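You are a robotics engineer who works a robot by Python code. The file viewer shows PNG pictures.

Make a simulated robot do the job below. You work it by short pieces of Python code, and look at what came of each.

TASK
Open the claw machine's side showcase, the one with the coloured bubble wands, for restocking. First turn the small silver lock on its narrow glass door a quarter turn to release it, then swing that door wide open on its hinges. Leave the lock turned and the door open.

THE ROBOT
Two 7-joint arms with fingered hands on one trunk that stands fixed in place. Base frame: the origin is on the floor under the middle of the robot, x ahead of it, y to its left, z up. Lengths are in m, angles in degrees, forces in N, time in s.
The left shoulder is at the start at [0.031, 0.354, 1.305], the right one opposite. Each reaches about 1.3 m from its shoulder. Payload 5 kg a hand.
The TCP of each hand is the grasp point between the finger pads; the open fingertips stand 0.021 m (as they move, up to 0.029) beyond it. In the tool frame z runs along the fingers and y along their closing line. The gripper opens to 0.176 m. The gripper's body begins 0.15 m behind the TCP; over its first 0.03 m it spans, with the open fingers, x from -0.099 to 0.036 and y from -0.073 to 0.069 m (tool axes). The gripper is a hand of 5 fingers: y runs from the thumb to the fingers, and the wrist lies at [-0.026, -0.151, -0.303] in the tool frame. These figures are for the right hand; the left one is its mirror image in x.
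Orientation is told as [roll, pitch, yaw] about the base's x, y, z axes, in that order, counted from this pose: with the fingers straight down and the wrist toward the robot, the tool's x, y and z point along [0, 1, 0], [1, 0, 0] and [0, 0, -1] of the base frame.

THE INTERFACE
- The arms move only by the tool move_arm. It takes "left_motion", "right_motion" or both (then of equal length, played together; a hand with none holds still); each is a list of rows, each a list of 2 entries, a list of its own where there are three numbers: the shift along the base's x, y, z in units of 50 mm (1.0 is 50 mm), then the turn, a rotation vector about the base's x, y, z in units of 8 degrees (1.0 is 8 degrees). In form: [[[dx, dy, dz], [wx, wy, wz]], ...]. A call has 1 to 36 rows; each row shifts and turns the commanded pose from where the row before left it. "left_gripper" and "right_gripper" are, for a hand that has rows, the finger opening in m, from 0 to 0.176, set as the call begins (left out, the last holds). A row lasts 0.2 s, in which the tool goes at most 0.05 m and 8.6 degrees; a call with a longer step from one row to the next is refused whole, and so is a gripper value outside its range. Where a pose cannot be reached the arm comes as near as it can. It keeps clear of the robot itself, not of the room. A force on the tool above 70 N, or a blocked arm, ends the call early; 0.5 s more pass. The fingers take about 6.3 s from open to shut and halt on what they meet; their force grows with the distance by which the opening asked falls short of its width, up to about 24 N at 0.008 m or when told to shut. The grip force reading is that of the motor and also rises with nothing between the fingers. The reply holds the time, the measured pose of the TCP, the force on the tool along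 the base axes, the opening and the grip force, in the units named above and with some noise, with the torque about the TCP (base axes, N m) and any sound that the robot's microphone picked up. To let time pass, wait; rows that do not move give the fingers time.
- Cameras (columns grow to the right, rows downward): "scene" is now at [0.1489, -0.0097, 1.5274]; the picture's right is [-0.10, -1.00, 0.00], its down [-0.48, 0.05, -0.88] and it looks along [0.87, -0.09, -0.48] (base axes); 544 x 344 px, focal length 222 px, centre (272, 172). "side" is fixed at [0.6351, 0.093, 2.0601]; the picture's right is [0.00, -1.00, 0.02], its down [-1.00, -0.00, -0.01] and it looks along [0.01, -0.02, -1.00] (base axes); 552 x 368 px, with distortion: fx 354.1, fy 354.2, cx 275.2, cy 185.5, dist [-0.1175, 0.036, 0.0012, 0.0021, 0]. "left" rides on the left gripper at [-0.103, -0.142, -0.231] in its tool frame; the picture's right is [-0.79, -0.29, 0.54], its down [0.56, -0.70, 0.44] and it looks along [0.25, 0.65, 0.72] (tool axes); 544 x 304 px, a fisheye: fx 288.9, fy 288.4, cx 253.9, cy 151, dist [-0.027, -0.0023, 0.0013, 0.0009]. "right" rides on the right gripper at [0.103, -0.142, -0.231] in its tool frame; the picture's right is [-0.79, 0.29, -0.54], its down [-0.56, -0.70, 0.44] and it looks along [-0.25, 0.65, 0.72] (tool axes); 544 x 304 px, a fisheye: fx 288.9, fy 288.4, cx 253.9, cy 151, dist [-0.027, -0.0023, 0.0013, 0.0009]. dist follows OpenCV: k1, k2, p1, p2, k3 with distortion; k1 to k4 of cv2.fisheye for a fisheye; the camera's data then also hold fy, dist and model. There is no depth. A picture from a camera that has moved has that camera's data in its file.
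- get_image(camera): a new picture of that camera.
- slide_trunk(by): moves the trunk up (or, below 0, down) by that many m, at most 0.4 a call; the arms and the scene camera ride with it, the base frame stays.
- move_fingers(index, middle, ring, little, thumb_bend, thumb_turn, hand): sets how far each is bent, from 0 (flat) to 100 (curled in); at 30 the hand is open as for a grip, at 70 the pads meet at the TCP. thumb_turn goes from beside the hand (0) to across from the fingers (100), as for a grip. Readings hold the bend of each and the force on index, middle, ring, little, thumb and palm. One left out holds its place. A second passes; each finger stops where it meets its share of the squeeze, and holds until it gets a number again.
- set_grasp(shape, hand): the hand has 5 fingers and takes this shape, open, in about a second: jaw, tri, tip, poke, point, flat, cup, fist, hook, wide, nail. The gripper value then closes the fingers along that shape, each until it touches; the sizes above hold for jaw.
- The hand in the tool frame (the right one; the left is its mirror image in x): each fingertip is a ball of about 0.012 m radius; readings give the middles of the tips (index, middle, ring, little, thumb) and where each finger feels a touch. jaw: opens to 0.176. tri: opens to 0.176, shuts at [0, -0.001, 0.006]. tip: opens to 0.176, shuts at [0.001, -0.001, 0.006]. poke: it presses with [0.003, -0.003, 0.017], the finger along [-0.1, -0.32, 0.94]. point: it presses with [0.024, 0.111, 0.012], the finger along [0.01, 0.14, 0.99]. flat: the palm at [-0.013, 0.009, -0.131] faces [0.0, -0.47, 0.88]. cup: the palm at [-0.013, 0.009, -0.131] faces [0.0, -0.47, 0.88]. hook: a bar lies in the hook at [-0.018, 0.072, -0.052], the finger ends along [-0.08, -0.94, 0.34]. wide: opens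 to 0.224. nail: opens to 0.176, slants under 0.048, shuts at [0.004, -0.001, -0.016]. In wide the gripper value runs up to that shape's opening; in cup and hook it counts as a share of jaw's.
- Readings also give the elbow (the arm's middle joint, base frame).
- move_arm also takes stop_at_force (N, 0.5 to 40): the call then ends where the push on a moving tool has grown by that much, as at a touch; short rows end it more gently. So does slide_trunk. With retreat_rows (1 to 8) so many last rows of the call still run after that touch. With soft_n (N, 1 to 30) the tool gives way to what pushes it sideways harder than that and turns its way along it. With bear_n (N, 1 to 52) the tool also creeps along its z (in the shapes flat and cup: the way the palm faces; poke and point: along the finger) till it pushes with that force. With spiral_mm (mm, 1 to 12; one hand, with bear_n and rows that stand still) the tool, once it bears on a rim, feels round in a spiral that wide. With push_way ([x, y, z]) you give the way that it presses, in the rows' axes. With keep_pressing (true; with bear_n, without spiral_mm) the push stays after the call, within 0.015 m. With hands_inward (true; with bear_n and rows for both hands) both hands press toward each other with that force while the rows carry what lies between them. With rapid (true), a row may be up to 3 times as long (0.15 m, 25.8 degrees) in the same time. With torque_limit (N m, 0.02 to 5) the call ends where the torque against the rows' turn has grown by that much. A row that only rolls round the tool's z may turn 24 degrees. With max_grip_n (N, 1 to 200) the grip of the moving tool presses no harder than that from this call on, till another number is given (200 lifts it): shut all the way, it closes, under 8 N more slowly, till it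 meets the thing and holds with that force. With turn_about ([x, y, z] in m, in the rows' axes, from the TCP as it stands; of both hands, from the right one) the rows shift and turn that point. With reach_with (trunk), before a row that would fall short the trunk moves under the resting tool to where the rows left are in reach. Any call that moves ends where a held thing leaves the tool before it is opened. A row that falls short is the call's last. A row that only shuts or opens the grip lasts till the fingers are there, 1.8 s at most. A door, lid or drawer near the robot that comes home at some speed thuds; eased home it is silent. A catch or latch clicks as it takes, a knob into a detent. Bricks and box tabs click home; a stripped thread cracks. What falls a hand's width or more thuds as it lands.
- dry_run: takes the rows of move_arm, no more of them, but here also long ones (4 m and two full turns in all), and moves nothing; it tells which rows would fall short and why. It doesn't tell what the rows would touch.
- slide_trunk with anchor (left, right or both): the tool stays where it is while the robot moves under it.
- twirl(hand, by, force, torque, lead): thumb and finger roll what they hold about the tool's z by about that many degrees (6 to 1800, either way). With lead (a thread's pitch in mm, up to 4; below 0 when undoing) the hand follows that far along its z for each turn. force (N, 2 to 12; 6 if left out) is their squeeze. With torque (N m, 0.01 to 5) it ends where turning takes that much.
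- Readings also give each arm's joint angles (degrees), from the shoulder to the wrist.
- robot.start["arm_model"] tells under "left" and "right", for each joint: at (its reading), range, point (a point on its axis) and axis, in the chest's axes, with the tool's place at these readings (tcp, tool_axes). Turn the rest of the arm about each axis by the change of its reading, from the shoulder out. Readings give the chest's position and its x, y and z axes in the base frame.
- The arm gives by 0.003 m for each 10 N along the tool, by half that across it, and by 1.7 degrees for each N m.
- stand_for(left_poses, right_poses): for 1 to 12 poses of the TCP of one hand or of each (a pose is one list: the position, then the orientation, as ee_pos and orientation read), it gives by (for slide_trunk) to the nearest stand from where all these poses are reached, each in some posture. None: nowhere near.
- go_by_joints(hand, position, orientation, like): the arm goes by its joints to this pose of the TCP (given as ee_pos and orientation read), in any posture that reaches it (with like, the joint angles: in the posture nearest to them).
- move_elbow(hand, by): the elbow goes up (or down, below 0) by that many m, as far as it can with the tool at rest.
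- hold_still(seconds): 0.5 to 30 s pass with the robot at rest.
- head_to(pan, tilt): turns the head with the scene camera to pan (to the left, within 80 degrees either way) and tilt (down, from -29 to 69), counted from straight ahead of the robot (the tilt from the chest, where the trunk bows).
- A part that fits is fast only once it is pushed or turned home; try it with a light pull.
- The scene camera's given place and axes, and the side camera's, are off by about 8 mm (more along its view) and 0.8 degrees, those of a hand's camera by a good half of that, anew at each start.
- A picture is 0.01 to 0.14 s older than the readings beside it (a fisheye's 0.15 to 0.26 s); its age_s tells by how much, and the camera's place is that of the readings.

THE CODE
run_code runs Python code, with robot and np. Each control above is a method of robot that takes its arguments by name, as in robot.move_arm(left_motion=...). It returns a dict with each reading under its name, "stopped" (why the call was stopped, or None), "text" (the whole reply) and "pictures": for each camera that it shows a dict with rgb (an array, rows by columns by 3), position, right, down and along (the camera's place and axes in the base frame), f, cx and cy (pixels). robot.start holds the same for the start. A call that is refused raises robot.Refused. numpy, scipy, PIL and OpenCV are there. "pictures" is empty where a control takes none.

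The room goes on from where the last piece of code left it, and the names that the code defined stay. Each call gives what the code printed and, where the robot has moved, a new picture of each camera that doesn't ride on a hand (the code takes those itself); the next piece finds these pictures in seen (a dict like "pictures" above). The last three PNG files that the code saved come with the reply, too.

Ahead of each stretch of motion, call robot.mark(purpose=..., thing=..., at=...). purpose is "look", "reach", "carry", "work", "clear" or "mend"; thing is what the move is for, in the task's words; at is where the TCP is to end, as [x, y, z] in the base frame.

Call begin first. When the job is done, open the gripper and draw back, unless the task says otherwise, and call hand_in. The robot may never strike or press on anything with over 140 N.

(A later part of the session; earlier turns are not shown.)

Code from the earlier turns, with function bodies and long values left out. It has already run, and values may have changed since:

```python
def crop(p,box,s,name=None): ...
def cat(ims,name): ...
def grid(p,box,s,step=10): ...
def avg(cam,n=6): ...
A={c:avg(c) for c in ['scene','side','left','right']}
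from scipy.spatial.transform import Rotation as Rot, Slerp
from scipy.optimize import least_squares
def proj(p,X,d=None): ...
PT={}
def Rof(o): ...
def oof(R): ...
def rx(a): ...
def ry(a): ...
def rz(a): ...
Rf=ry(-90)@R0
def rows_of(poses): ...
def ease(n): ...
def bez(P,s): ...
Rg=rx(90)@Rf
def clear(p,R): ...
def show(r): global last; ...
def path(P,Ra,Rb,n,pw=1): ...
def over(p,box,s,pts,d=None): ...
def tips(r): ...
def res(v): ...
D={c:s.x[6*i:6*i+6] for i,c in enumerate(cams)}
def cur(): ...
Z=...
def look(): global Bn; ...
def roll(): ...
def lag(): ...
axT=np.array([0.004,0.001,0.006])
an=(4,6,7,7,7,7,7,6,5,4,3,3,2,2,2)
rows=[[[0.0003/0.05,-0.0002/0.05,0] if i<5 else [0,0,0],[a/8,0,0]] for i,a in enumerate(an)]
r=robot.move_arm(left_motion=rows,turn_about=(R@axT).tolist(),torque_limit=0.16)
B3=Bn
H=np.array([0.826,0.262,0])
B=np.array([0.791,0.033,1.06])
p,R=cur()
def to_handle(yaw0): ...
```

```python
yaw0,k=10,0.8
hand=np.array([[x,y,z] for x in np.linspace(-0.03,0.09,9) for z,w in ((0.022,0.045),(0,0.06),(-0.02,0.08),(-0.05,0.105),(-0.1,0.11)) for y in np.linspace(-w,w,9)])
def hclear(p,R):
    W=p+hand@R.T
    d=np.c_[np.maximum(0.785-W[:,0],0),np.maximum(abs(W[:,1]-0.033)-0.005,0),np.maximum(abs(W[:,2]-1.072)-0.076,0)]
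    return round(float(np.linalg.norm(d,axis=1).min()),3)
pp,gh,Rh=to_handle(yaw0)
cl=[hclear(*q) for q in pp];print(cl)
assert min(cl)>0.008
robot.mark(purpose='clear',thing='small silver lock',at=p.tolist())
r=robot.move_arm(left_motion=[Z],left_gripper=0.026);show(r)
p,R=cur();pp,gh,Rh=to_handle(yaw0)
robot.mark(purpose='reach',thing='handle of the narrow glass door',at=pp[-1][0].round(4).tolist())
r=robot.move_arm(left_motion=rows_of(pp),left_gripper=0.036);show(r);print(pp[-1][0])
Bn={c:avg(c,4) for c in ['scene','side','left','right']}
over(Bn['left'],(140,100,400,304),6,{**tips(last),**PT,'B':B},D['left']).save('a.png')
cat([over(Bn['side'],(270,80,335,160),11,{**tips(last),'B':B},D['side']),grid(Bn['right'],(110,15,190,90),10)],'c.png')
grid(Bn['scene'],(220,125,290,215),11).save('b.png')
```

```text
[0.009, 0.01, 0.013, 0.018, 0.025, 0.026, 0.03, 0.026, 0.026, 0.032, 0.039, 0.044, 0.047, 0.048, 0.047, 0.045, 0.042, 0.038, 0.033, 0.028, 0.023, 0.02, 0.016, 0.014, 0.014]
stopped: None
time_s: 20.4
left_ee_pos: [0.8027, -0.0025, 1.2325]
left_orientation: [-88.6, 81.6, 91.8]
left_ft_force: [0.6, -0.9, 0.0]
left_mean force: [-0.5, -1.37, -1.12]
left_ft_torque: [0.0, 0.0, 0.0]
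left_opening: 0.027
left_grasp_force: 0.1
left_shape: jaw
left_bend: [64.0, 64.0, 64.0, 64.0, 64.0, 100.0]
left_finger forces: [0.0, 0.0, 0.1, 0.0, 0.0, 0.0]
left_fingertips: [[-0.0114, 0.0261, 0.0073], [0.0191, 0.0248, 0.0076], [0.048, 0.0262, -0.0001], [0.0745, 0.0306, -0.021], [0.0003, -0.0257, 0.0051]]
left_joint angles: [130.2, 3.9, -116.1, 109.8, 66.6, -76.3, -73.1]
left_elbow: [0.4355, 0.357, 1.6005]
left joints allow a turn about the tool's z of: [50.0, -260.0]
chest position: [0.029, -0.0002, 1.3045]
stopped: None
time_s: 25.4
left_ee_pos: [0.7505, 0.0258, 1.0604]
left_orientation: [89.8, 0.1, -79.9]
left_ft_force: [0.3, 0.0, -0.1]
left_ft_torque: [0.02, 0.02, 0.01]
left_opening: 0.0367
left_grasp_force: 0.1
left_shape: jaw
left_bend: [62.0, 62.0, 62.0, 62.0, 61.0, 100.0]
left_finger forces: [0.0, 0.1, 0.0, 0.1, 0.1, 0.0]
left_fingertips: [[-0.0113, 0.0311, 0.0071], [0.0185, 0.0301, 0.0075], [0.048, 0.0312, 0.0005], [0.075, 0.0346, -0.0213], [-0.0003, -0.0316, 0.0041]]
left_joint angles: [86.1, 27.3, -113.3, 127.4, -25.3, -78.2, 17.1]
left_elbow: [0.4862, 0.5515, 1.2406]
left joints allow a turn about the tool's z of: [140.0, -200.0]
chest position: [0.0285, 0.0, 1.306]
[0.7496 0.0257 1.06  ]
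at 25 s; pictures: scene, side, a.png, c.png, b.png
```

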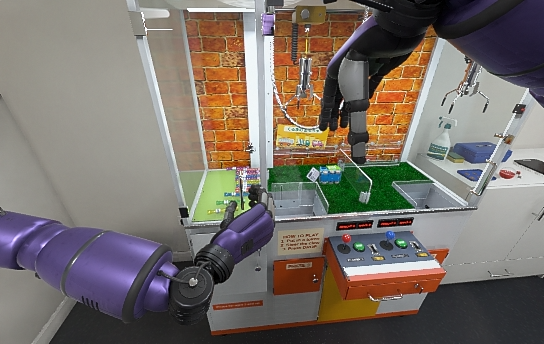

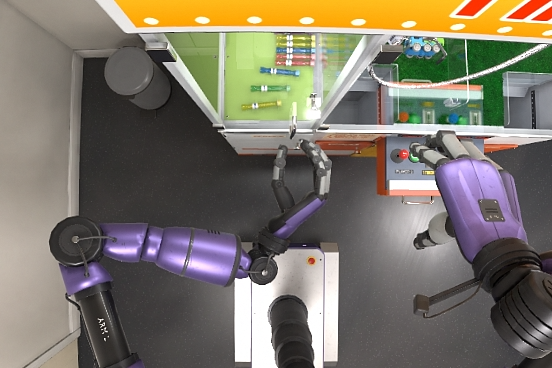

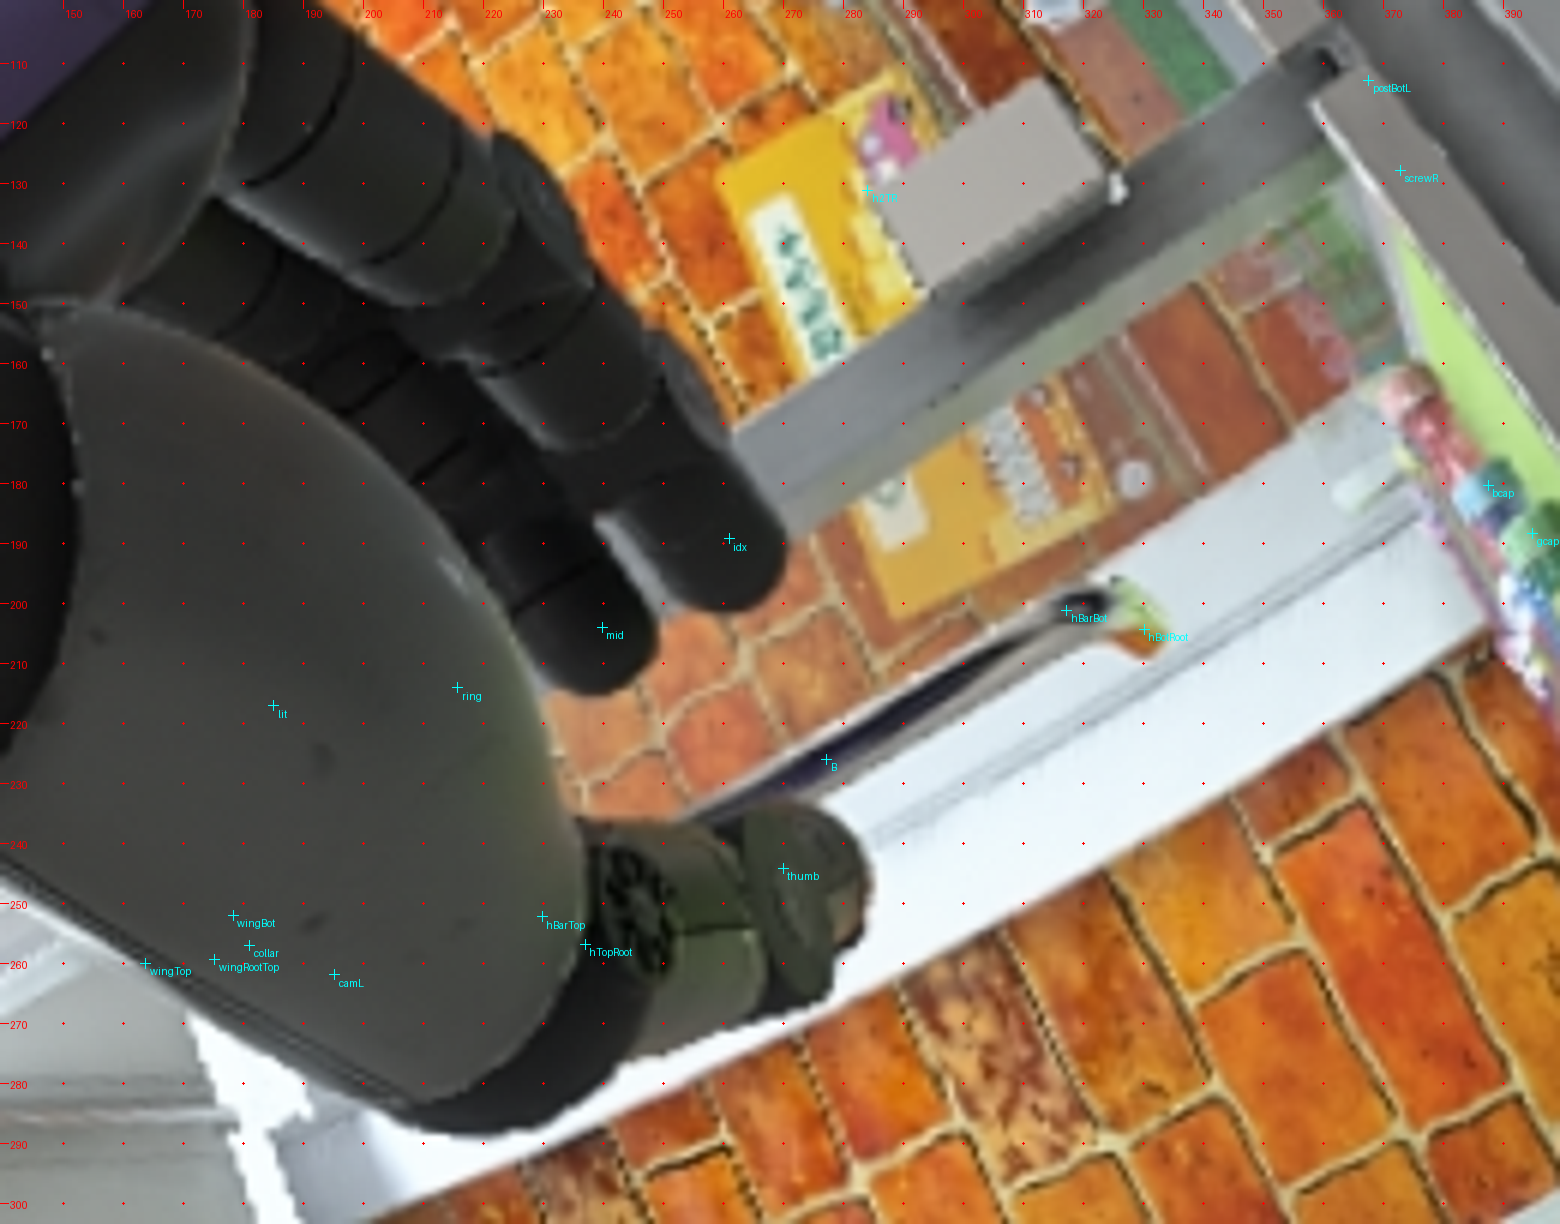

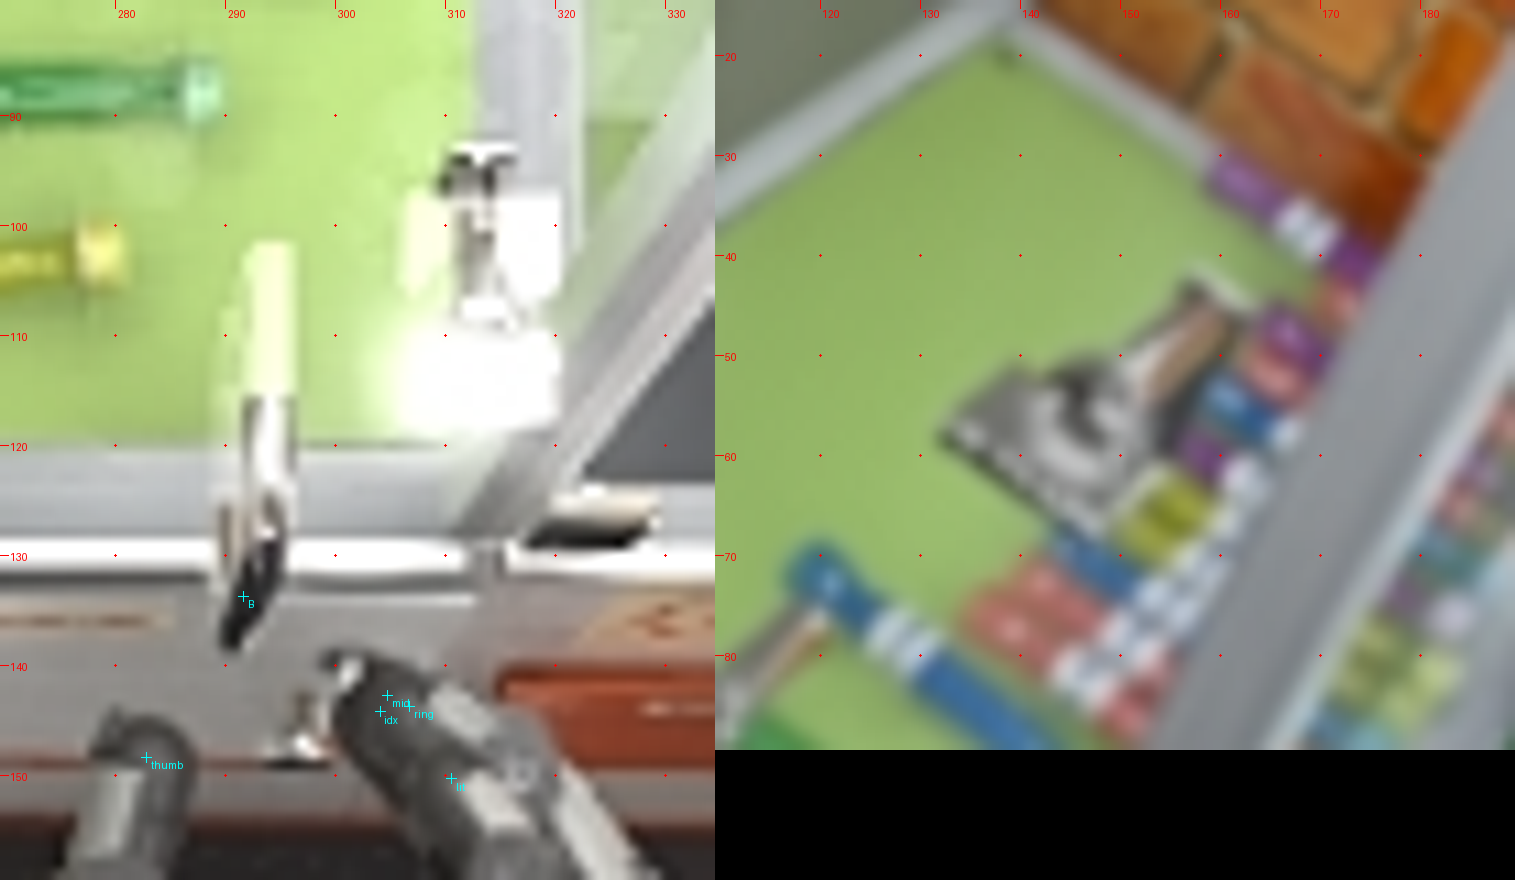

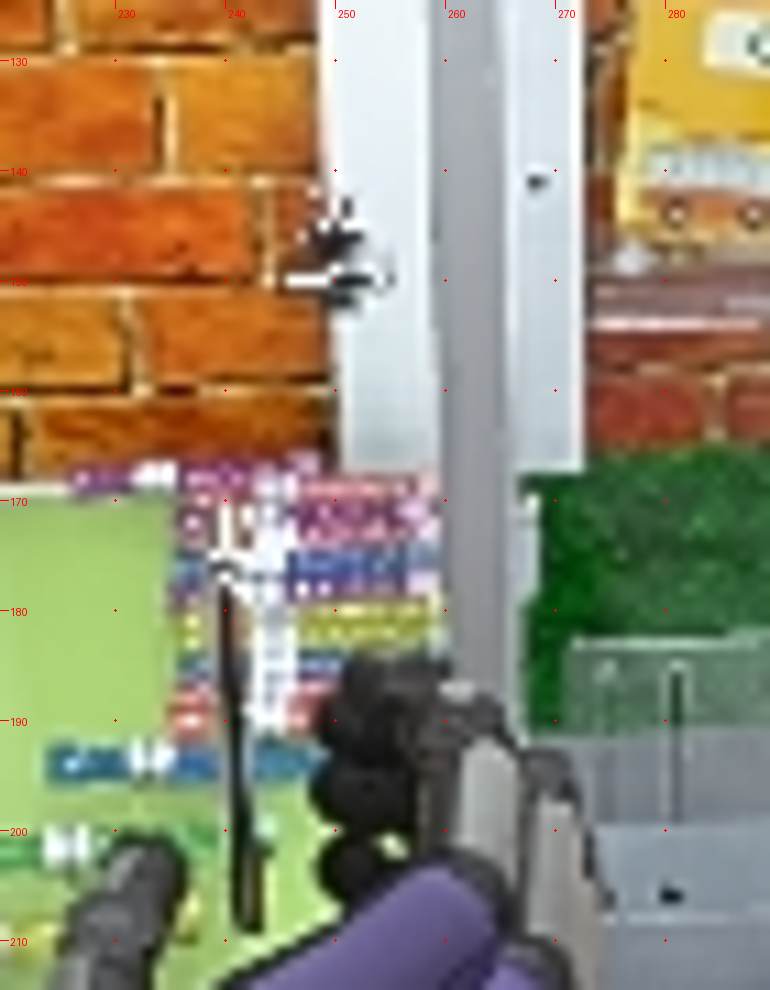

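```python
B=np.array([0.792,0.033,1.06]);gh=B-Rh@np.array([0,0,0.002])
p,R=cur()
robot.mark(purpose='reach',thing='handle of the narrow glass door',at=gh.round(4).tolist())
r=robot.move_arm(left_motion=rows_of(path([p,gh],R,Rh,5)),left_gripper=0.024,stop_at_force=5);show(r)
if r['stopped'] is None and np.linalg.norm(cur()[0]-gh)<0.004:
    r=robot.move_arm(left_motion=[Z],left_gripper=0.0,max_grip_n=20);show(r)
Bn={c:avg(c,4) for c in ['side','left']}
over(Bn['left'],(180,140,360,280),6,{**tips(last),'B':B},D['left']).save('a.png')
over(Bn['side'],(270,80,335,160),11,{**tips(last),'B':B},D['side']).save('c.png')
```

```text
stopped: None
time_s: 27.5
left_ee_pos: [0.791, 0.0318, 1.0578]
left_orientation: [89.8, -0.3, -79.8]
left_ft_force: [-0.2, 0.8, 0.1]
left_ft_torque: [-0.02, 0.0, -0.01]
left_opening: 0.0236
left_grasp_force: 0.1
left_shape: jaw
left_bend: [65.0, 64.0, 65.0, 64.0, 65.0, 100.0]
left_finger forces: [0.0, 0.0, 0.0, 0.0, 0.0, 0.1]
left_fingertips: [[-0.0106, 0.0235, 0.0068], [0.0188, 0.0248, 0.007], [0.0479, 0.0246, 0.0011], [0.0754, 0.0289, -0.0213], [0.0002, -0.026, 0.0045]]
left_joint angles: [86.9, 28.4, -112.8, 123.1, -25.3, -73.0, 19.3]
left_elbow: [0.4811, 0.5619, 1.2474]
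left joints allow a turn about the tool's z of: [140.0, -200.0]
chest position: [0.0284, 0.0001, 1.3061]
stopped: None
time_s: 28.9
left_ee_pos: [0.7911, 0.0312, 1.0591]
left_orientation: [90.3, -0.1, -80.0]
left_ft_force: [1.1, -1.4, 0.4]
left_mean force: [0.17, -0.81, 0.19]
left_ft_torque: [0.21, -0.02, -0.03]
left_opening: 0.0073
left_grasp_force: 20.0
left_shape: jaw
left_bend: [69.0, 69.0, 69.0, 70.0, 68.0, 100.0]
left_finger forces: [8.9, 4.8, 3.8, 0.0, 16.2, 0.0]
left_fingertips: [[-0.0101, 0.0141, 0.0065], [0.0188, 0.015, 0.0073], [0.0489, 0.016, -0.0003], [0.0753, 0.014, -0.0214], [-0.0004, -0.0168, 0.0049]]
left_touch: [[-0.0099, 0.0044, 0.0031], [0.0187, 0.0054, 0.0034], [0.0468, 0.0065, 0.0029], -, [0.0, -0.0063, 0.0027]]
left_joint angles: [86.8, 28.3, -113.0, 123.0, -25.9, -73.1, 19.1]
left_elbow: [0.4833, 0.5609, 1.2448]
left joints allow a turn about the tool's z of: [140.0, -200.0]
chest position: [0.0284, -0.0001, 1.3061]
at 29 s; pictures: scene, side, a.png, c.png
```

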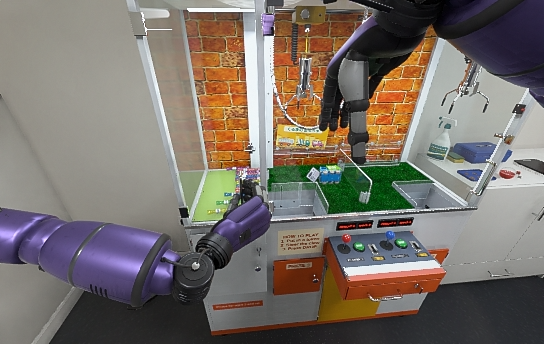

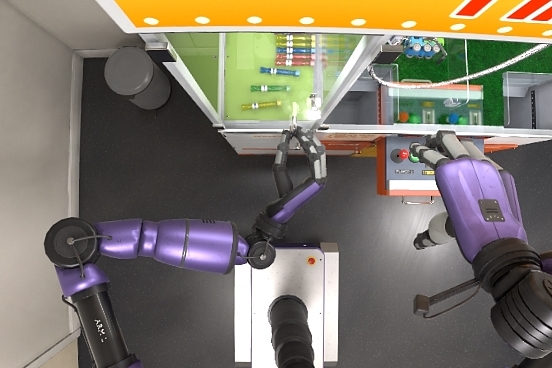

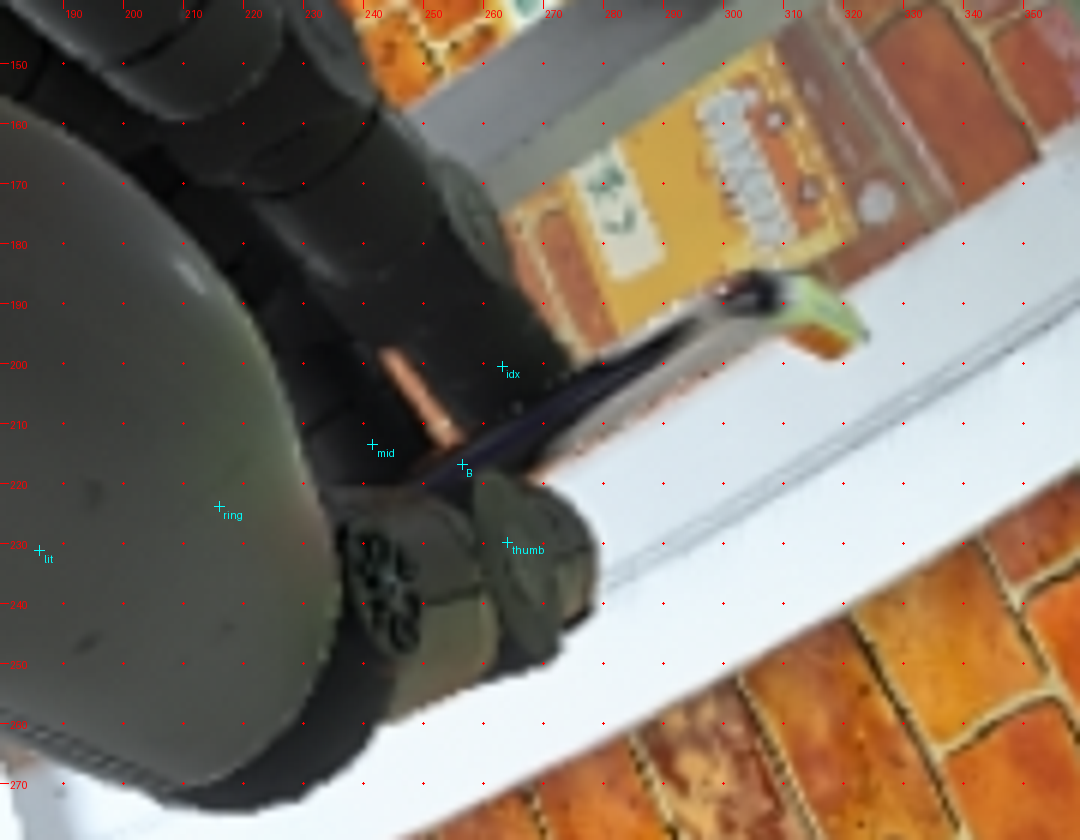

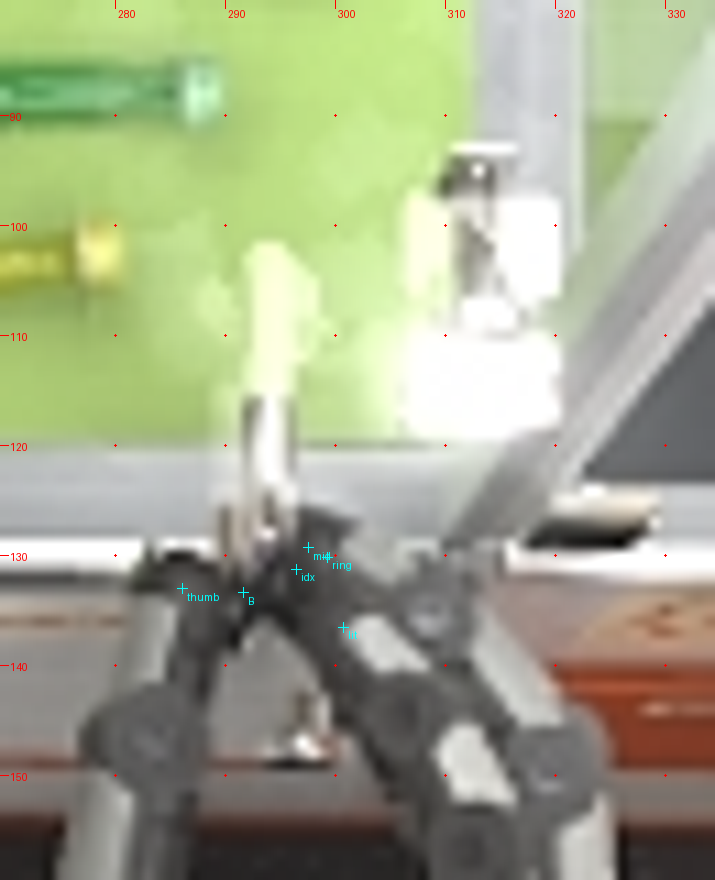

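```python
G0,RG0=cur()
H=np.array([0.825,0.262,0])
def arc(t): return H+rz(-t)@(G0-H), rz(-k*t)@RG0
robot.mark(purpose='work',thing='narrow glass door',at=arc(100)[0].round(4).tolist())
r=robot.move_arm(left_motion=rows_of([arc(t) for t in (0,1,2.5,4,6,8,10,12,14,16,18,20)]),stop_at_force=15);show(r);print(arc(20)[0])
C1={c:avg(c,4) for c in ['side','left','right','scene']}
cat([grid(A['side'],(130,25,200,90),10),grid(C1['side'],(130,25,200,90),10)],'a.png')
grid(C1['side'],(130,20,360,220),6).save('b.png')
```

```text
stopped: None
time_s: 32.7
left_ee_pos: [0.7109, 0.0582, 1.0578]
left_orientation: [90.2, -0.1, -96.1]
left_ft_force: [-0.3, -0.7, 1.9]
left_ft_torque: [0.23, -0.07, -0.01]
left_opening: 0.0066
left_grasp_force: 20.5
left_shape: jaw
left_bend: [70.0, 69.0, 69.0, 70.0, 68.0, 100.0]
left_finger forces: [8.1, 4.8, 4.2, 0.0, 18.0, 0.1]
left_fingertips: [[-0.0101, 0.0141, 0.0065], [0.0188, 0.015, 0.0073], [0.048, 0.0146, 0.0004], [0.0743, 0.0141, -0.0206], [-0.0004, -0.0168, 0.0049]]
left_touch: [[-0.0105, 0.0051, 0.0025], [0.0184, 0.005, 0.0038], [0.0479, 0.0047, 0.0008], -, [0.0002, -0.0067, 0.0027]]
left_joint angles: [89.7, 42.4, -119.4, 133.1, -40.0, -55.8, 25.3]
left_elbow: [0.4191, 0.6667, 1.2671]
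left joints allow a turn about the tool's z of: [110.0, -230.0]
chest position: [0.0305, -0.0004, 1.305]
[0.7142 0.0567 1.0591]
at 33 s; pictures: scene, side, a.png, b.png
```

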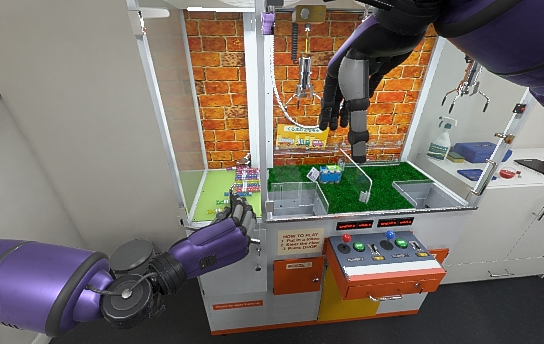

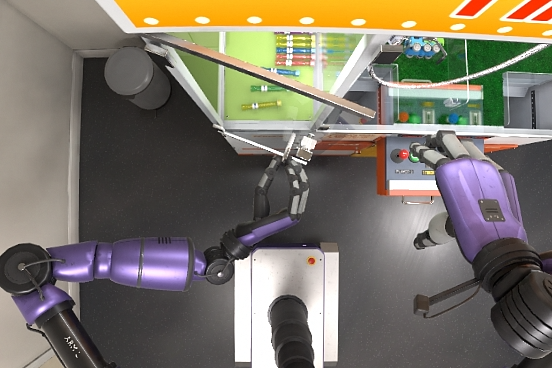

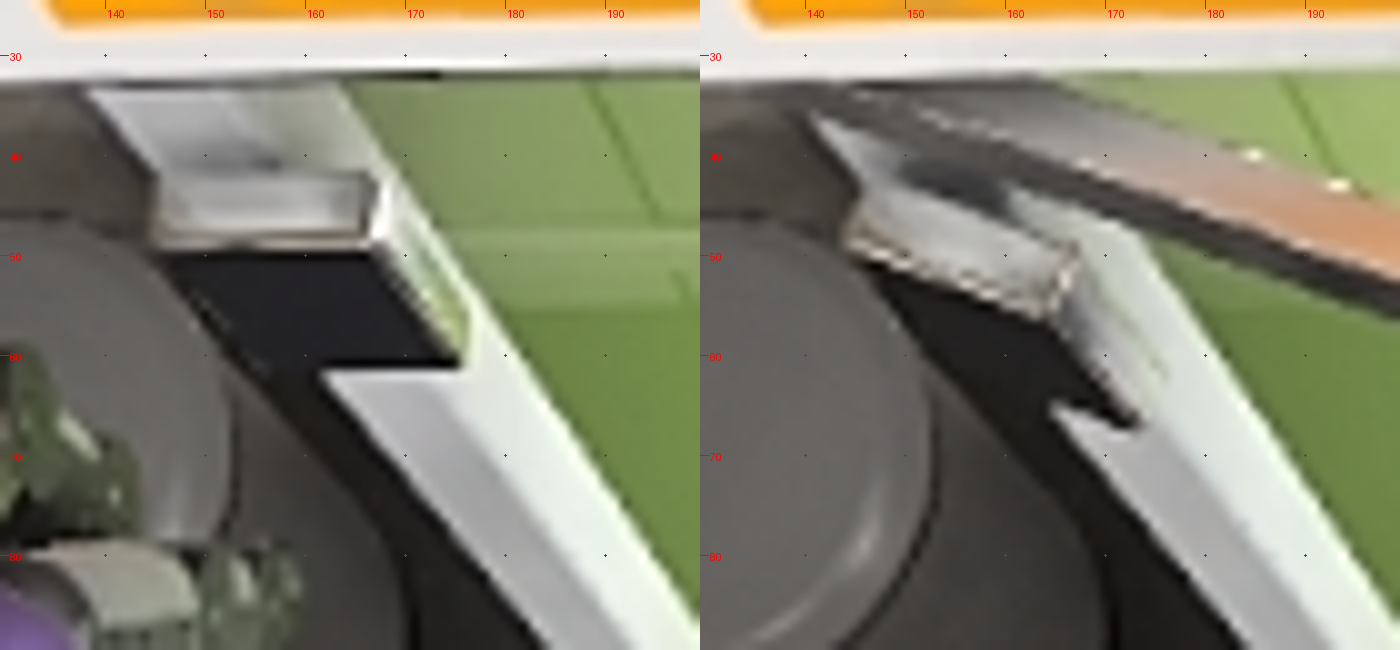

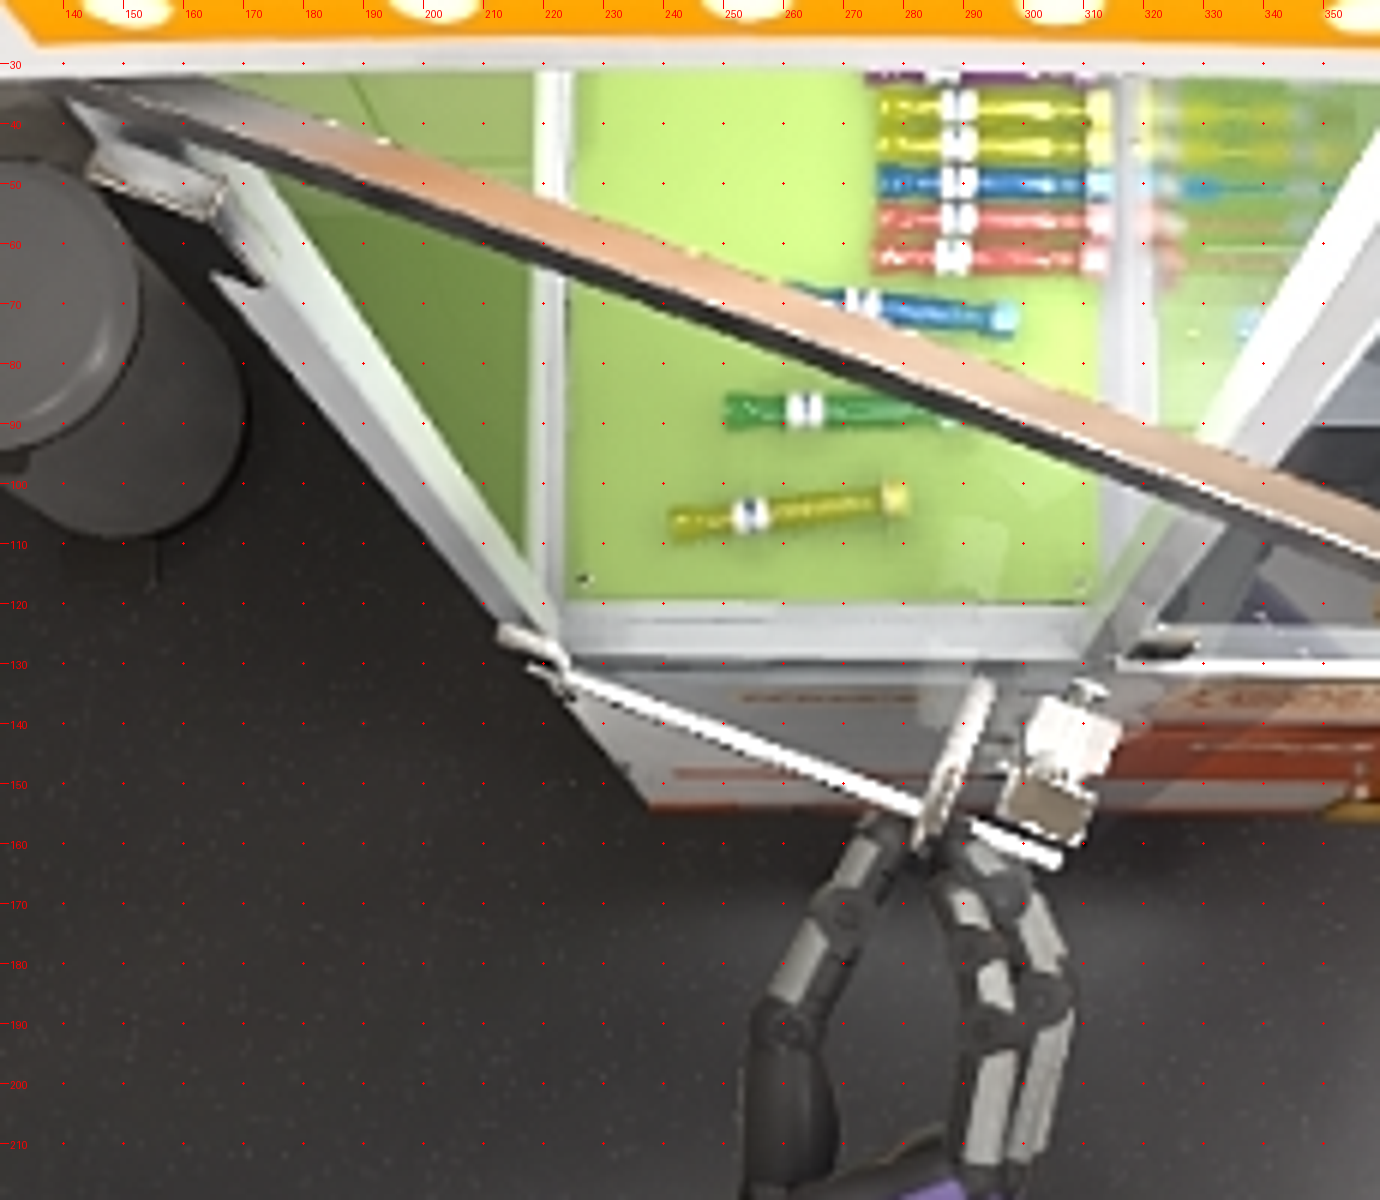

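```python
H=np.array([0.8253,0.2655,0])
def ang(p=None):
    p=cur()[0] if p is None else p
    a=G0-H;b=p-H
    return -np.degrees(np.arctan2(a[0]*b[1]-a[1]*b[0],a[:2]@b[:2])),np.linalg.norm(b[:2])
print(ang(G0),ang())
t0=ang()[0]
ts=t0+np.cumsum([0,1.5,3,4,4,4,4,4,4,4,4,3,1.5])
r=robot.move_arm(left_motion=rows_of([arc(t) for t in ts]));show(r);print(arc(ts[-1])[0],ang())
```

```text
(np.float64(-0.0), np.float64(0.2367828752253845)) (np.float64(20.58779913766817), np.float64(0.23677130315982134))
stopped: None
time_s: 35.5
left_ee_pos: [0.6032, 0.1837, 1.0574]
left_orientation: [90.5, -0.2, -129.4]
left_ft_force: [-3.7, -2.3, 1.3]
left_ft_torque: [0.09, -0.25, -0.04]
left_opening: 0.0061
left_grasp_force: 20.0
left_shape: jaw
left_bend: [70.0, 69.0, 70.0, 70.0, 68.0, 100.0]
left_finger forces: [8.1, 5.2, 4.3, 0.0, 16.4, 0.0]
left_fingertips: [[-0.0113, 0.0138, 0.0059], [0.0182, 0.0142, 0.0066], [0.048, 0.0146, 0.0004], [0.0743, 0.0141, -0.0206], [-0.0007, -0.0173, 0.0053]]
left_touch: [[-0.0109, 0.0055, 0.0037], [0.0194, 0.0049, 0.0024], [0.0483, 0.0052, 0.0011], -, [-0.0009, -0.006, 0.0032]]
left_joint angles: [104.2, 71.7, -134.1, 127.6, -141.5, -33.1, 117.7]
left_elbow: [0.2142, 0.8206, 1.3154]
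left joints allow a turn about the tool's z of: [70.0, -180.0]
chest position: [0.03, -0.0003, 1.3045]
[0.6029 0.1841 1.0591] (np.float64(61.476490647528756), np.float64(0.2366847058852769))
at 36 s; pictures: scene, side
```

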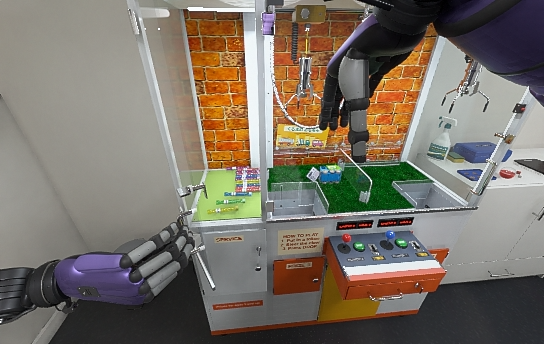

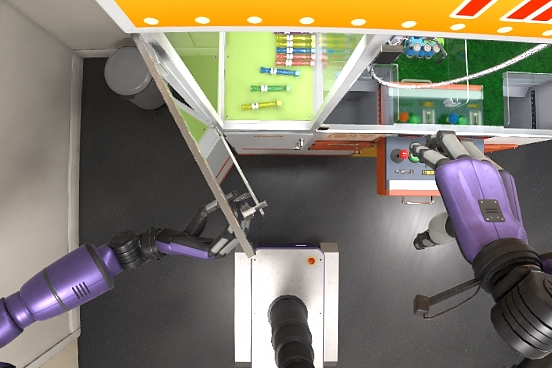

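```python
H=np.array([0.8248,0.266,0])
t0=ang()[0];print(ang(G0),ang())
ts1=t0+np.cumsum([0,2,3.5,4,4,4,3,2])
ts2=np.linspace(ts1[-1],101,10)
rows1=rows_of([cur()]+[arc(t) for t in ts1[1:]]);rows2=rows_of([arc(t) for t in ts2])
pe,Re=arc(101)
d=robot.dry_run(left_motion=rows1+rows2+rows_of([(pe,Re),(pe-Re[:,2]*0.05,Re),(pe-Re[:,2]*0.11,Re)]))['text'].split('\n')[0];print(d)
if d.startswith('every'):
    r=robot.move_arm(left_motion=rows1);show(r);print(ang())
    if r['stopped'] is None and np.linalg.norm(r['left_ft_force'])<12:
        r=robot.move_arm(left_motion=rows2,stop_at_force=6);show(r);print(ang())
```

```text
(np.float64(-0.0), np.float64(0.23720609182733904)) (np.float64(61.45783448776233), np.float64(0.2363891918003021))
left hand would fall short: row 12, 13, 14, 15, 16, 17, 18 (row 12: joint 3, 5 at its end (1 is at the shoulder); short by 0.008 m and 2.0 degrees; another posture of the arm reaches the last pose; with reach_with the robot looks for a place from which the rows are in reach)
at 36 s; pictures: scene, side
```

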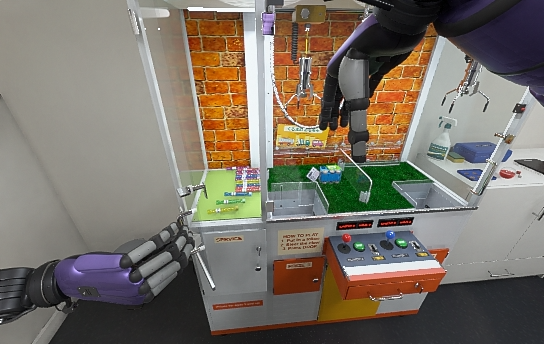

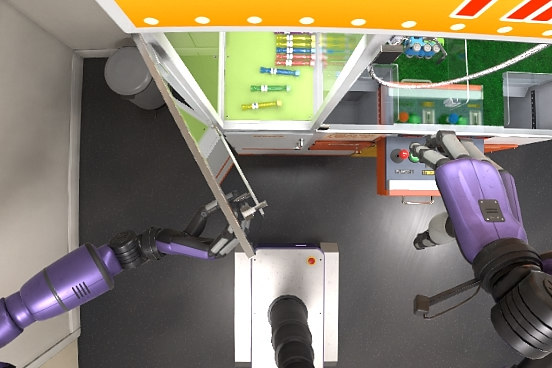

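```python
M=robot.start['arm_model']['left']
def fk(q,r=None,dz=0):
    r=r or last
    T=np.eye(4);el=None
    for i in range(7):
        a=np.array(M['axis'][i]);pt=np.array(M['point'][i])
        if i==3: el=T[:3,:3]@pt+T[:3,3]
        Ri=Rot.from_rotvec(a/np.linalg.norm(a)*np.radians(q[i]-M['at'][i])).as_matrix()
        Ti=np.eye(4);Ti[:3,:3]=Ri;Ti[:3,3]=pt-Ri@pt;T=T@Ti
    C=np.array(r['chest axes']).T;c=np.array(r['chest position'])+[0,0,dz]
    return c+C@(T[:3,:3]@M['tcp']+T[:3,3]),C@T[:3,:3]@np.array(M['tool_axes']).T,c+C@el
q0=np.array(last['left_joint angles'])
print(fk(q0),cur())
def ik(p,R,q,j3,dz=0):
    def f(q):
        pp_,RR,e=fk(q,dz=dz);return np.r_[(pp_-p)*100,Rot.from_matrix(RR@R.T).as_rotvec()*30,(q[2]-j3)*0.2]
    s=least_squares(f,q);return s.x,s.cost
print('null space now')
for sg in (1,-1):
    q=q0.copy()
    for j3 in np.arange(0,41,5)*sg+q0[2]:
        q,c=ik(*cur(),q,j3);print(q.round(0),fk(q)[2],round(c,4))
yawnow=-k*t0
for dz in (0,-0.1):
 for kk in (1,0.8,0.5,0.3):
  for j3 in (-134,-145):
    q=q0.copy()
    for t in (70,80,90,101):
        q,c=ik(arc(t)[0],rz(yawnow-kk*(t-t0))@RG0,q,j3,dz)
    print(dz,kk,q.round(0),fk(q)[2],round(c,4))
```

```text
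(array([0.5893, 0.184 , 1.069 ]), array([[-0.0213, -0.6346,  0.7725],
       [ 0.0071, -0.7727, -0.6346],
       [ 0.9997, -0.008 ,  0.0209]]), array([0.2143, 0.8194, 1.3164])) (array([0.6032, 0.1837, 1.0574]), array([[-0.0045, -0.6347,  0.7727],
       [ 0.0082, -0.7727, -0.6347],
       [ 1.    ,  0.0035,  0.0087]]))
null space now
[ 103.   70. -134.  125. -140.  -34.  118.] [0.2299 0.813  1.3167] 0.0
[  99.   71. -129.  125. -143.  -33.  120.] [0.2222 0.8164 1.3038] 0.0
[  95.   72. -124.  125. -147.  -32.  123.] [0.2153 0.819  1.2921] 0.0
[  91.   73. -119.  125. -149.  -31.  126.] [0.209  0.8211 1.2813] 0.0
[  86.   73. -114.  125. -152.  -30.  128.] [0.2033 0.8226 1.2711] 0.0
[  82.   74. -109.  125. -155.  -30.  131.] [0.198  0.8237 1.2615] 0.0
[  78.   74. -104.  125. -158.  -29.  133.] [0.193  0.8246 1.2523] 0.0
[  73.   74.  -99.  125. -161.  -29.  136.] [0.1882 0.8251 1.2434] 0.0
[  69.   75.  -94.  125. -163.  -28.  139.] [0.1836 0.8254 1.2347] 0.0
[ 103.   70. -134.  125. -140.  -34.  118.] [0.2299 0.813  1.3167] 0.0
[ 107.   68. -139.  125. -137.  -36.  115.] [0.2387 0.8084 1.331 ] 0.0
[ 111.   66. -144.  125. -133.  -38.  112.] [0.2489 0.8024 1.347 ] 0.0
[ 115.   64. -149.  125. -130.  -40.  109.] [0.2608 0.7943 1.3651] 0.0
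[ 118.   61. -154.  125. -126.  -43.  105.] [0.275  0.7832 1.3857] 0.0
[ 121.   58. -159.  125. -121.  -46.  102.] [0.2919 0.7679 1.409 ] 0.0
[ 124.   53. -164.  125. -117.  -51.   99.] [0.3121 0.7468 1.4351] 0.0
[ 126.   48. -169.  125. -112.  -56.   96.] [0.336  0.7176 1.4631] 0.0
[ 127.   41. -174.  125. -108.  -63.   93.] [0.3631 0.6782 1.4914] 0.0
0 1 [ 103.   59. -134.   84. -172.  -95.  146.] [0.3119 0.7672 1.3324] 0.0
0 1 [ 109.   55. -145.   84. -167.  -96.  141.] [0.3304 0.7506 1.3637] 0.0
0 0.8 [ 105.   65. -134.   91. -171.  -86.  147.] [0.2693 0.7932 1.33  ] 0.0
0 0.8 [ 111.   61. -145.   91. -167.  -87.  142.] [0.2874 0.78   1.3606] 0.0
0 0.5 [ 106.   73. -134.  101. -171.  -73.  147.] [0.2033 0.8235 1.3207] 0.0
0 0.5 [ 114.   70. -145.  101. -166.  -74.  143.] [0.2185 0.8159 1.347 ] 0.0
0 0.3 [ 107.   78. -134.  107. -170.  -63.  147.] [0.16   0.8374 1.3116] 0.0
0 0.3 [ 116.   76. -145.  107. -166.  -64.  143.] [0.172  0.8333 1.3325] 0.0
-0.1 1 [ 113.   62. -134.   88. -171.  -95.  155.] [0.2818 0.7818 1.3713] 0.0
-0.1 1 [ 119.   58. -145.   88. -166.  -96.  150.] [0.2952 0.7668 1.4052] 0.0
-0.1 0.8 [ 115.   68. -134.   95. -171.  -86.  156.] [0.2365 0.8066 1.362 ] 0.0
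-0.1 0.8 [ 122.   65. -145.   95. -167.  -87.  152.] [0.2486 0.7956 1.394 ] 0.0
-0.1 0.5 [ 118.   77. -134.  105. -172.  -72.  159.] [0.1666 0.8343 1.3403] 0.0
-0.1 0.5 [ 126.   75. -145.  105. -169.  -72.  155.] [0.175  0.8294 1.3647] 0.0
-0.1 0.3 [ 119.   83. -134.  111. -173.  -62.  160.] [0.121  0.8459 1.3215] 0.0
-0.1 0.3 [ 129.   81. -145.  111. -171.  -62.  158.] [0.126  0.8441 1.3372] 0.0
at 36 s; pictures: none, as the robot has not moved
```

```python
def pose2(t,kk,pitch,rl=0,te=101):
    f=(t-t0)/(te-t0)
    return arc(t)[0],rz(yawnow-kk*(t-t0))@RG0@ry(pitch*f)@rz(rl*f)
for dz,kk,pi,rl in [(0.1,.8,0,0),(0.2,.8,0,0),(-0.2,.8,0,0),(0,.8,5,0),(0,.8,-5,0),(0,.8,10,0),(0,.8,-10,0),(0,.8,0,5),(0,.8,0,-5)]:
  for j3 in (-135,-145):
    q=q0.copy()
    for t in (70,80,90,101):
        q,c=ik(*pose2(t,kk,pi,rl),q,j3,dz)
    print(dz,kk,pi,rl,q.round(0),fk(q,dz=dz)[2],round(c,4),pose2(101,kk,pi,rl)[1][:,2])
```

```text
0.1 0.8 0 0 [  95.   59. -135.   84. -170.  -88.  137.] [0.3097 0.7694 1.3904] 0.0 [ 0.3289 -0.9444  0.0052]
0.1 0.8 0 0 [ 100.   56. -145.   84. -165.  -89.  133.] [0.3308 0.7545 1.4156] 0.0 [ 0.3289 -0.9444  0.0052]
0.2 0.8 0 0 [  84.   53. -135.   74. -168.  -90.  129.] [0.3472 0.7354 1.4339] 0.0 [ 0.3289 -0.9444  0.0052]
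0.2 0.8 0 0 [  89.   49. -145.   74. -162.  -92.  125.] [0.3704 0.7183 1.4545] 0.0 [ 0.3289 -0.9444  0.0052]
-0.2 0.8 0 0 [ 126.   69. -135.   97. -169.  -86.  165.] [0.2141 0.8112 1.1929] 0.0 [ 0.3289 -0.9444  0.0052]
-0.2 0.8 0 0 [ 132.   66. -145.   97. -165.  -87.  161.] [0.2201 0.8018 1.2229] 0.0 [ 0.3289 -0.9444  0.0052]
0 0.8 5 0 [ 103.   63. -135.   89. -168.  -89.  141.] [0.2802 0.7875 1.3225] 0.0 [ 0.3276 -0.9403  0.0924]
0 0.8 5 0 [ 108.   60. -145.   89. -163.  -90.  136.] [0.2981 0.7747 1.3499] 0.0 [ 0.3276 -0.9403  0.0924]
0 0.8 -5 0 [ 108.   65. -135.   92. -174.  -84.  152.] [0.2632 0.7956 1.3422] 0.0 [ 0.3276 -0.9412 -0.0819]
0 0.8 -5 0 [ 114.   62. -145.   92. -170.  -85.  148.] [0.2785 0.7838 1.3708] 0.0 [ 0.3276 -0.9412 -0.0819]
0 0.8 10 0 [ 100.   62. -135.   87. -165.  -92.  136.] [0.2912 0.7814 1.3119] 0.0 [ 0.3239 -0.9291  0.1788]
0 0.8 10 0 [ 106.   58. -145.   87. -160.  -94.  131.] [0.3104 0.7677 1.3386] 0.0 [ 0.3239 -0.9291  0.1788]
0 0.8 -10 0 [ 111.   66. -135.   93. -178.  -82.  158.] [0.2578 0.7975 1.3517] 0.0 [ 0.3239 -0.931  -0.1685]
0 0.8 -10 0 [ 117.   62. -145.   93. -173.  -82.  153.] [0.2718 0.7859 1.381 ] 0.0 [ 0.3239 -0.931  -0.1685]
0 0.8 0 5 [ 107.   65. -135.   92. -174.  -84.  144.] [0.2638 0.7957 1.3371] 0.0 [ 0.3289 -0.9444  0.0052]
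0 0.8 0 5 [ 113.   62. -145.   92. -169.  -85.  139.] [0.2797 0.7839 1.3652] 0.0 [ 0.3289 -0.9444  0.0052]
0 0.8 0 -5 [ 104.   64. -135.   90. -168.  -88.  149.] [0.277  0.7891 1.3278] 0.0 [ 0.3289 -0.9444  0.0052]
0 0.8 0 -5 [ 110.   60. -145.   90. -164.  -89.  145.] [0.2943 0.7764 1.3555] 0.0 [ 0.3289 -0.9444  0.0052]
at 36 s; pictures: none, as the robot has not moved
```

```python
ts2=np.linspace(ts1[-1],100,9)
for kk,pi,rl in [(0.9,3,-1),(0.9,4,-2),(0.9,6,-2),(0.9,8,-2),(0.9,8,-3),(0.9,10,-3)]:
    P=lambda t:pose2(t,kk,pi,rl,100)
    rows1=rows_of([cur()]+[P(t) for t in ts1[1:]]);rows2=rows_of([P(t) for t in ts2])
    pe,Re=P(100)
    ret=rows_of(path([pe,pe-Re[:,2]*0.11],Re,Re@ry(6),5))
    print(kk,pi,rl,len(rows1+rows2),robot.dry_run(left_motion=rows1+rows2+ret)['text'].split('\n')[0])
```

```text
0.9 3 -1 15 left hand would fall short: row 18 (row 18: joint 3, 5 at its end (1 is at the shoulder); short by 0.024 m and 1.0 degrees; another posture of the arm reaches the last pose; with reach_with the robot looks for a place from which the rows are in reach)
0.9 4 -2 15 every row is in reach
0.9 6 -2 15 every row is in reach
0.9 8 -2 15 every row is in reach
0.9 8 -3 15 every row is in reach
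0.9 10 -3 15 every row is in reach
at 36 s; pictures: scene, side
```

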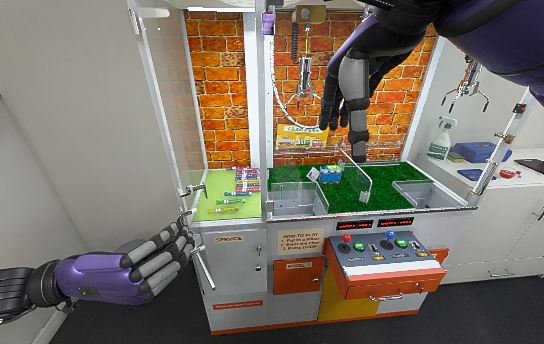

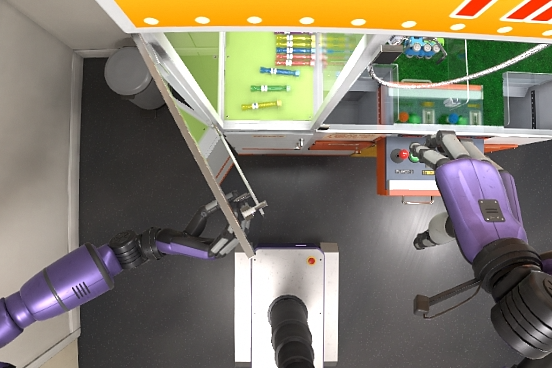

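```python
P=lambda t:pose2(t,0.9,5,-2,100)
rows1=rows_of([cur()]+[P(t) for t in ts1[1:]]);rows2=rows_of([P(t) for t in ts2])
robot.mark(purpose='work',thing='narrow glass door',at=P(100)[0].round(4).tolist())
r=robot.move_arm(left_motion=rows1);show(r);print(ang())
if r['stopped'] is None and np.linalg.norm(r['left_ft_force'])<12:
    r=robot.move_arm(left_motion=rows2,stop_at_force=6);show(r);print(ang())
C2={c:avg(c,4) for c in ['side','left','scene']}
crop(C2['left'],(0,0,544,304),2,'a.png')
cat([grid(C2['side'],(90,20,260,290),4,20),grid(C2['scene'],(30,120,220,330),5,20)],'b.png')
```

```text
stopped: None
time_s: 37.4
left_ee_pos: [0.5897, 0.2728, 1.0577]
left_orientation: [92.6, -1.0, -149.1]
left_ft_force: [1.4, 0.8, 0.3]
left_ft_torque: [0.16, -0.2, 0.01]
left_opening: 0.0053
left_grasp_force: 19.9
left_shape: jaw
left_bend: [70.0, 69.0, 69.0, 70.0, 68.0, 100.0]
left_finger forces: [5.8, 5.5, 3.5, 0.1, 17.9, 0.0]
left_fingertips: [[-0.0108, 0.0133, 0.0077], [0.0195, 0.0151, 0.0074], [0.048, 0.0146, 0.0004], [0.0743, 0.0141, -0.0206], [-0.0005, -0.0167, 0.0046]]
left_touch: [[-0.0101, 0.0038, 0.0027], [0.0195, 0.0043, 0.0039], [0.0479, 0.0061, 0.0022], -, [-0.0001, -0.0068, 0.0022]]
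left_joint angles: [109.3, 70.2, -139.4, 108.6, -164.6, -65.8, 139.7]
left_elbow: [0.224, 0.8167, 1.3311]
left joints allow a turn about the tool's z of: [0.0, -80.0]
chest position: [0.0288, -0.0008, 1.3034]
(np.float64(83.48907549420434), np.float64(0.23519832057223536))
stopped: stopped in row 8 (left hand): the force on the tool changed by as much as was asked; the commanded pose now lies on the row's line, as far along as the tool got
time_s: 40.5
left_ee_pos: [0.5986, 0.3294, 1.0601]
left_orientation: [94.6, -1.2, -161.7]
left_ft_force: [0.3, 0.0, -1.6]
left_ft_torque: [0.14, -0.27, 0.02]
left_opening: 0.0052
left_grasp_force: 19.9
left_shape: jaw
left_bend: [70.0, 68.0, 69.0, 70.0, 69.0, 100.0]
left_finger forces: [6.3, 6.0, 4.1, 0.1, 17.0, 0.0]
left_fingertips: [[-0.0102, 0.0143, 0.0073], [0.0195, 0.0151, 0.0074], [0.0484, 0.0161, -0.0003], [0.0743, 0.0141, -0.0206], [-0.0012, -0.0172, 0.0048]]
left_touch: [[-0.0099, 0.0048, 0.0013], [0.0189, 0.0065, 0.0034], [0.0486, 0.007, 0.0029], -, [-0.0022, -0.0064, 0.0022]]
left_joint angles: [108.6, 61.9, -142.5, 92.7, -165.6, -88.0, 139.0]
left_elbow: [0.2853, 0.7845, 1.3503]
left joints allow a turn about the tool's z of: [0.0, -50.0]
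chest position: [0.0291, 0.0007, 1.3052]
stopped in row 8 (left hand): the force on the tool changed by as much as was asked; the commanded pose now lies on the row's line, as far along as the tool got
(np.float64(97.48959998336943), np.float64(0.23491700662148746))
at 41 s; pictures: scene, side, a.png, b.png
```

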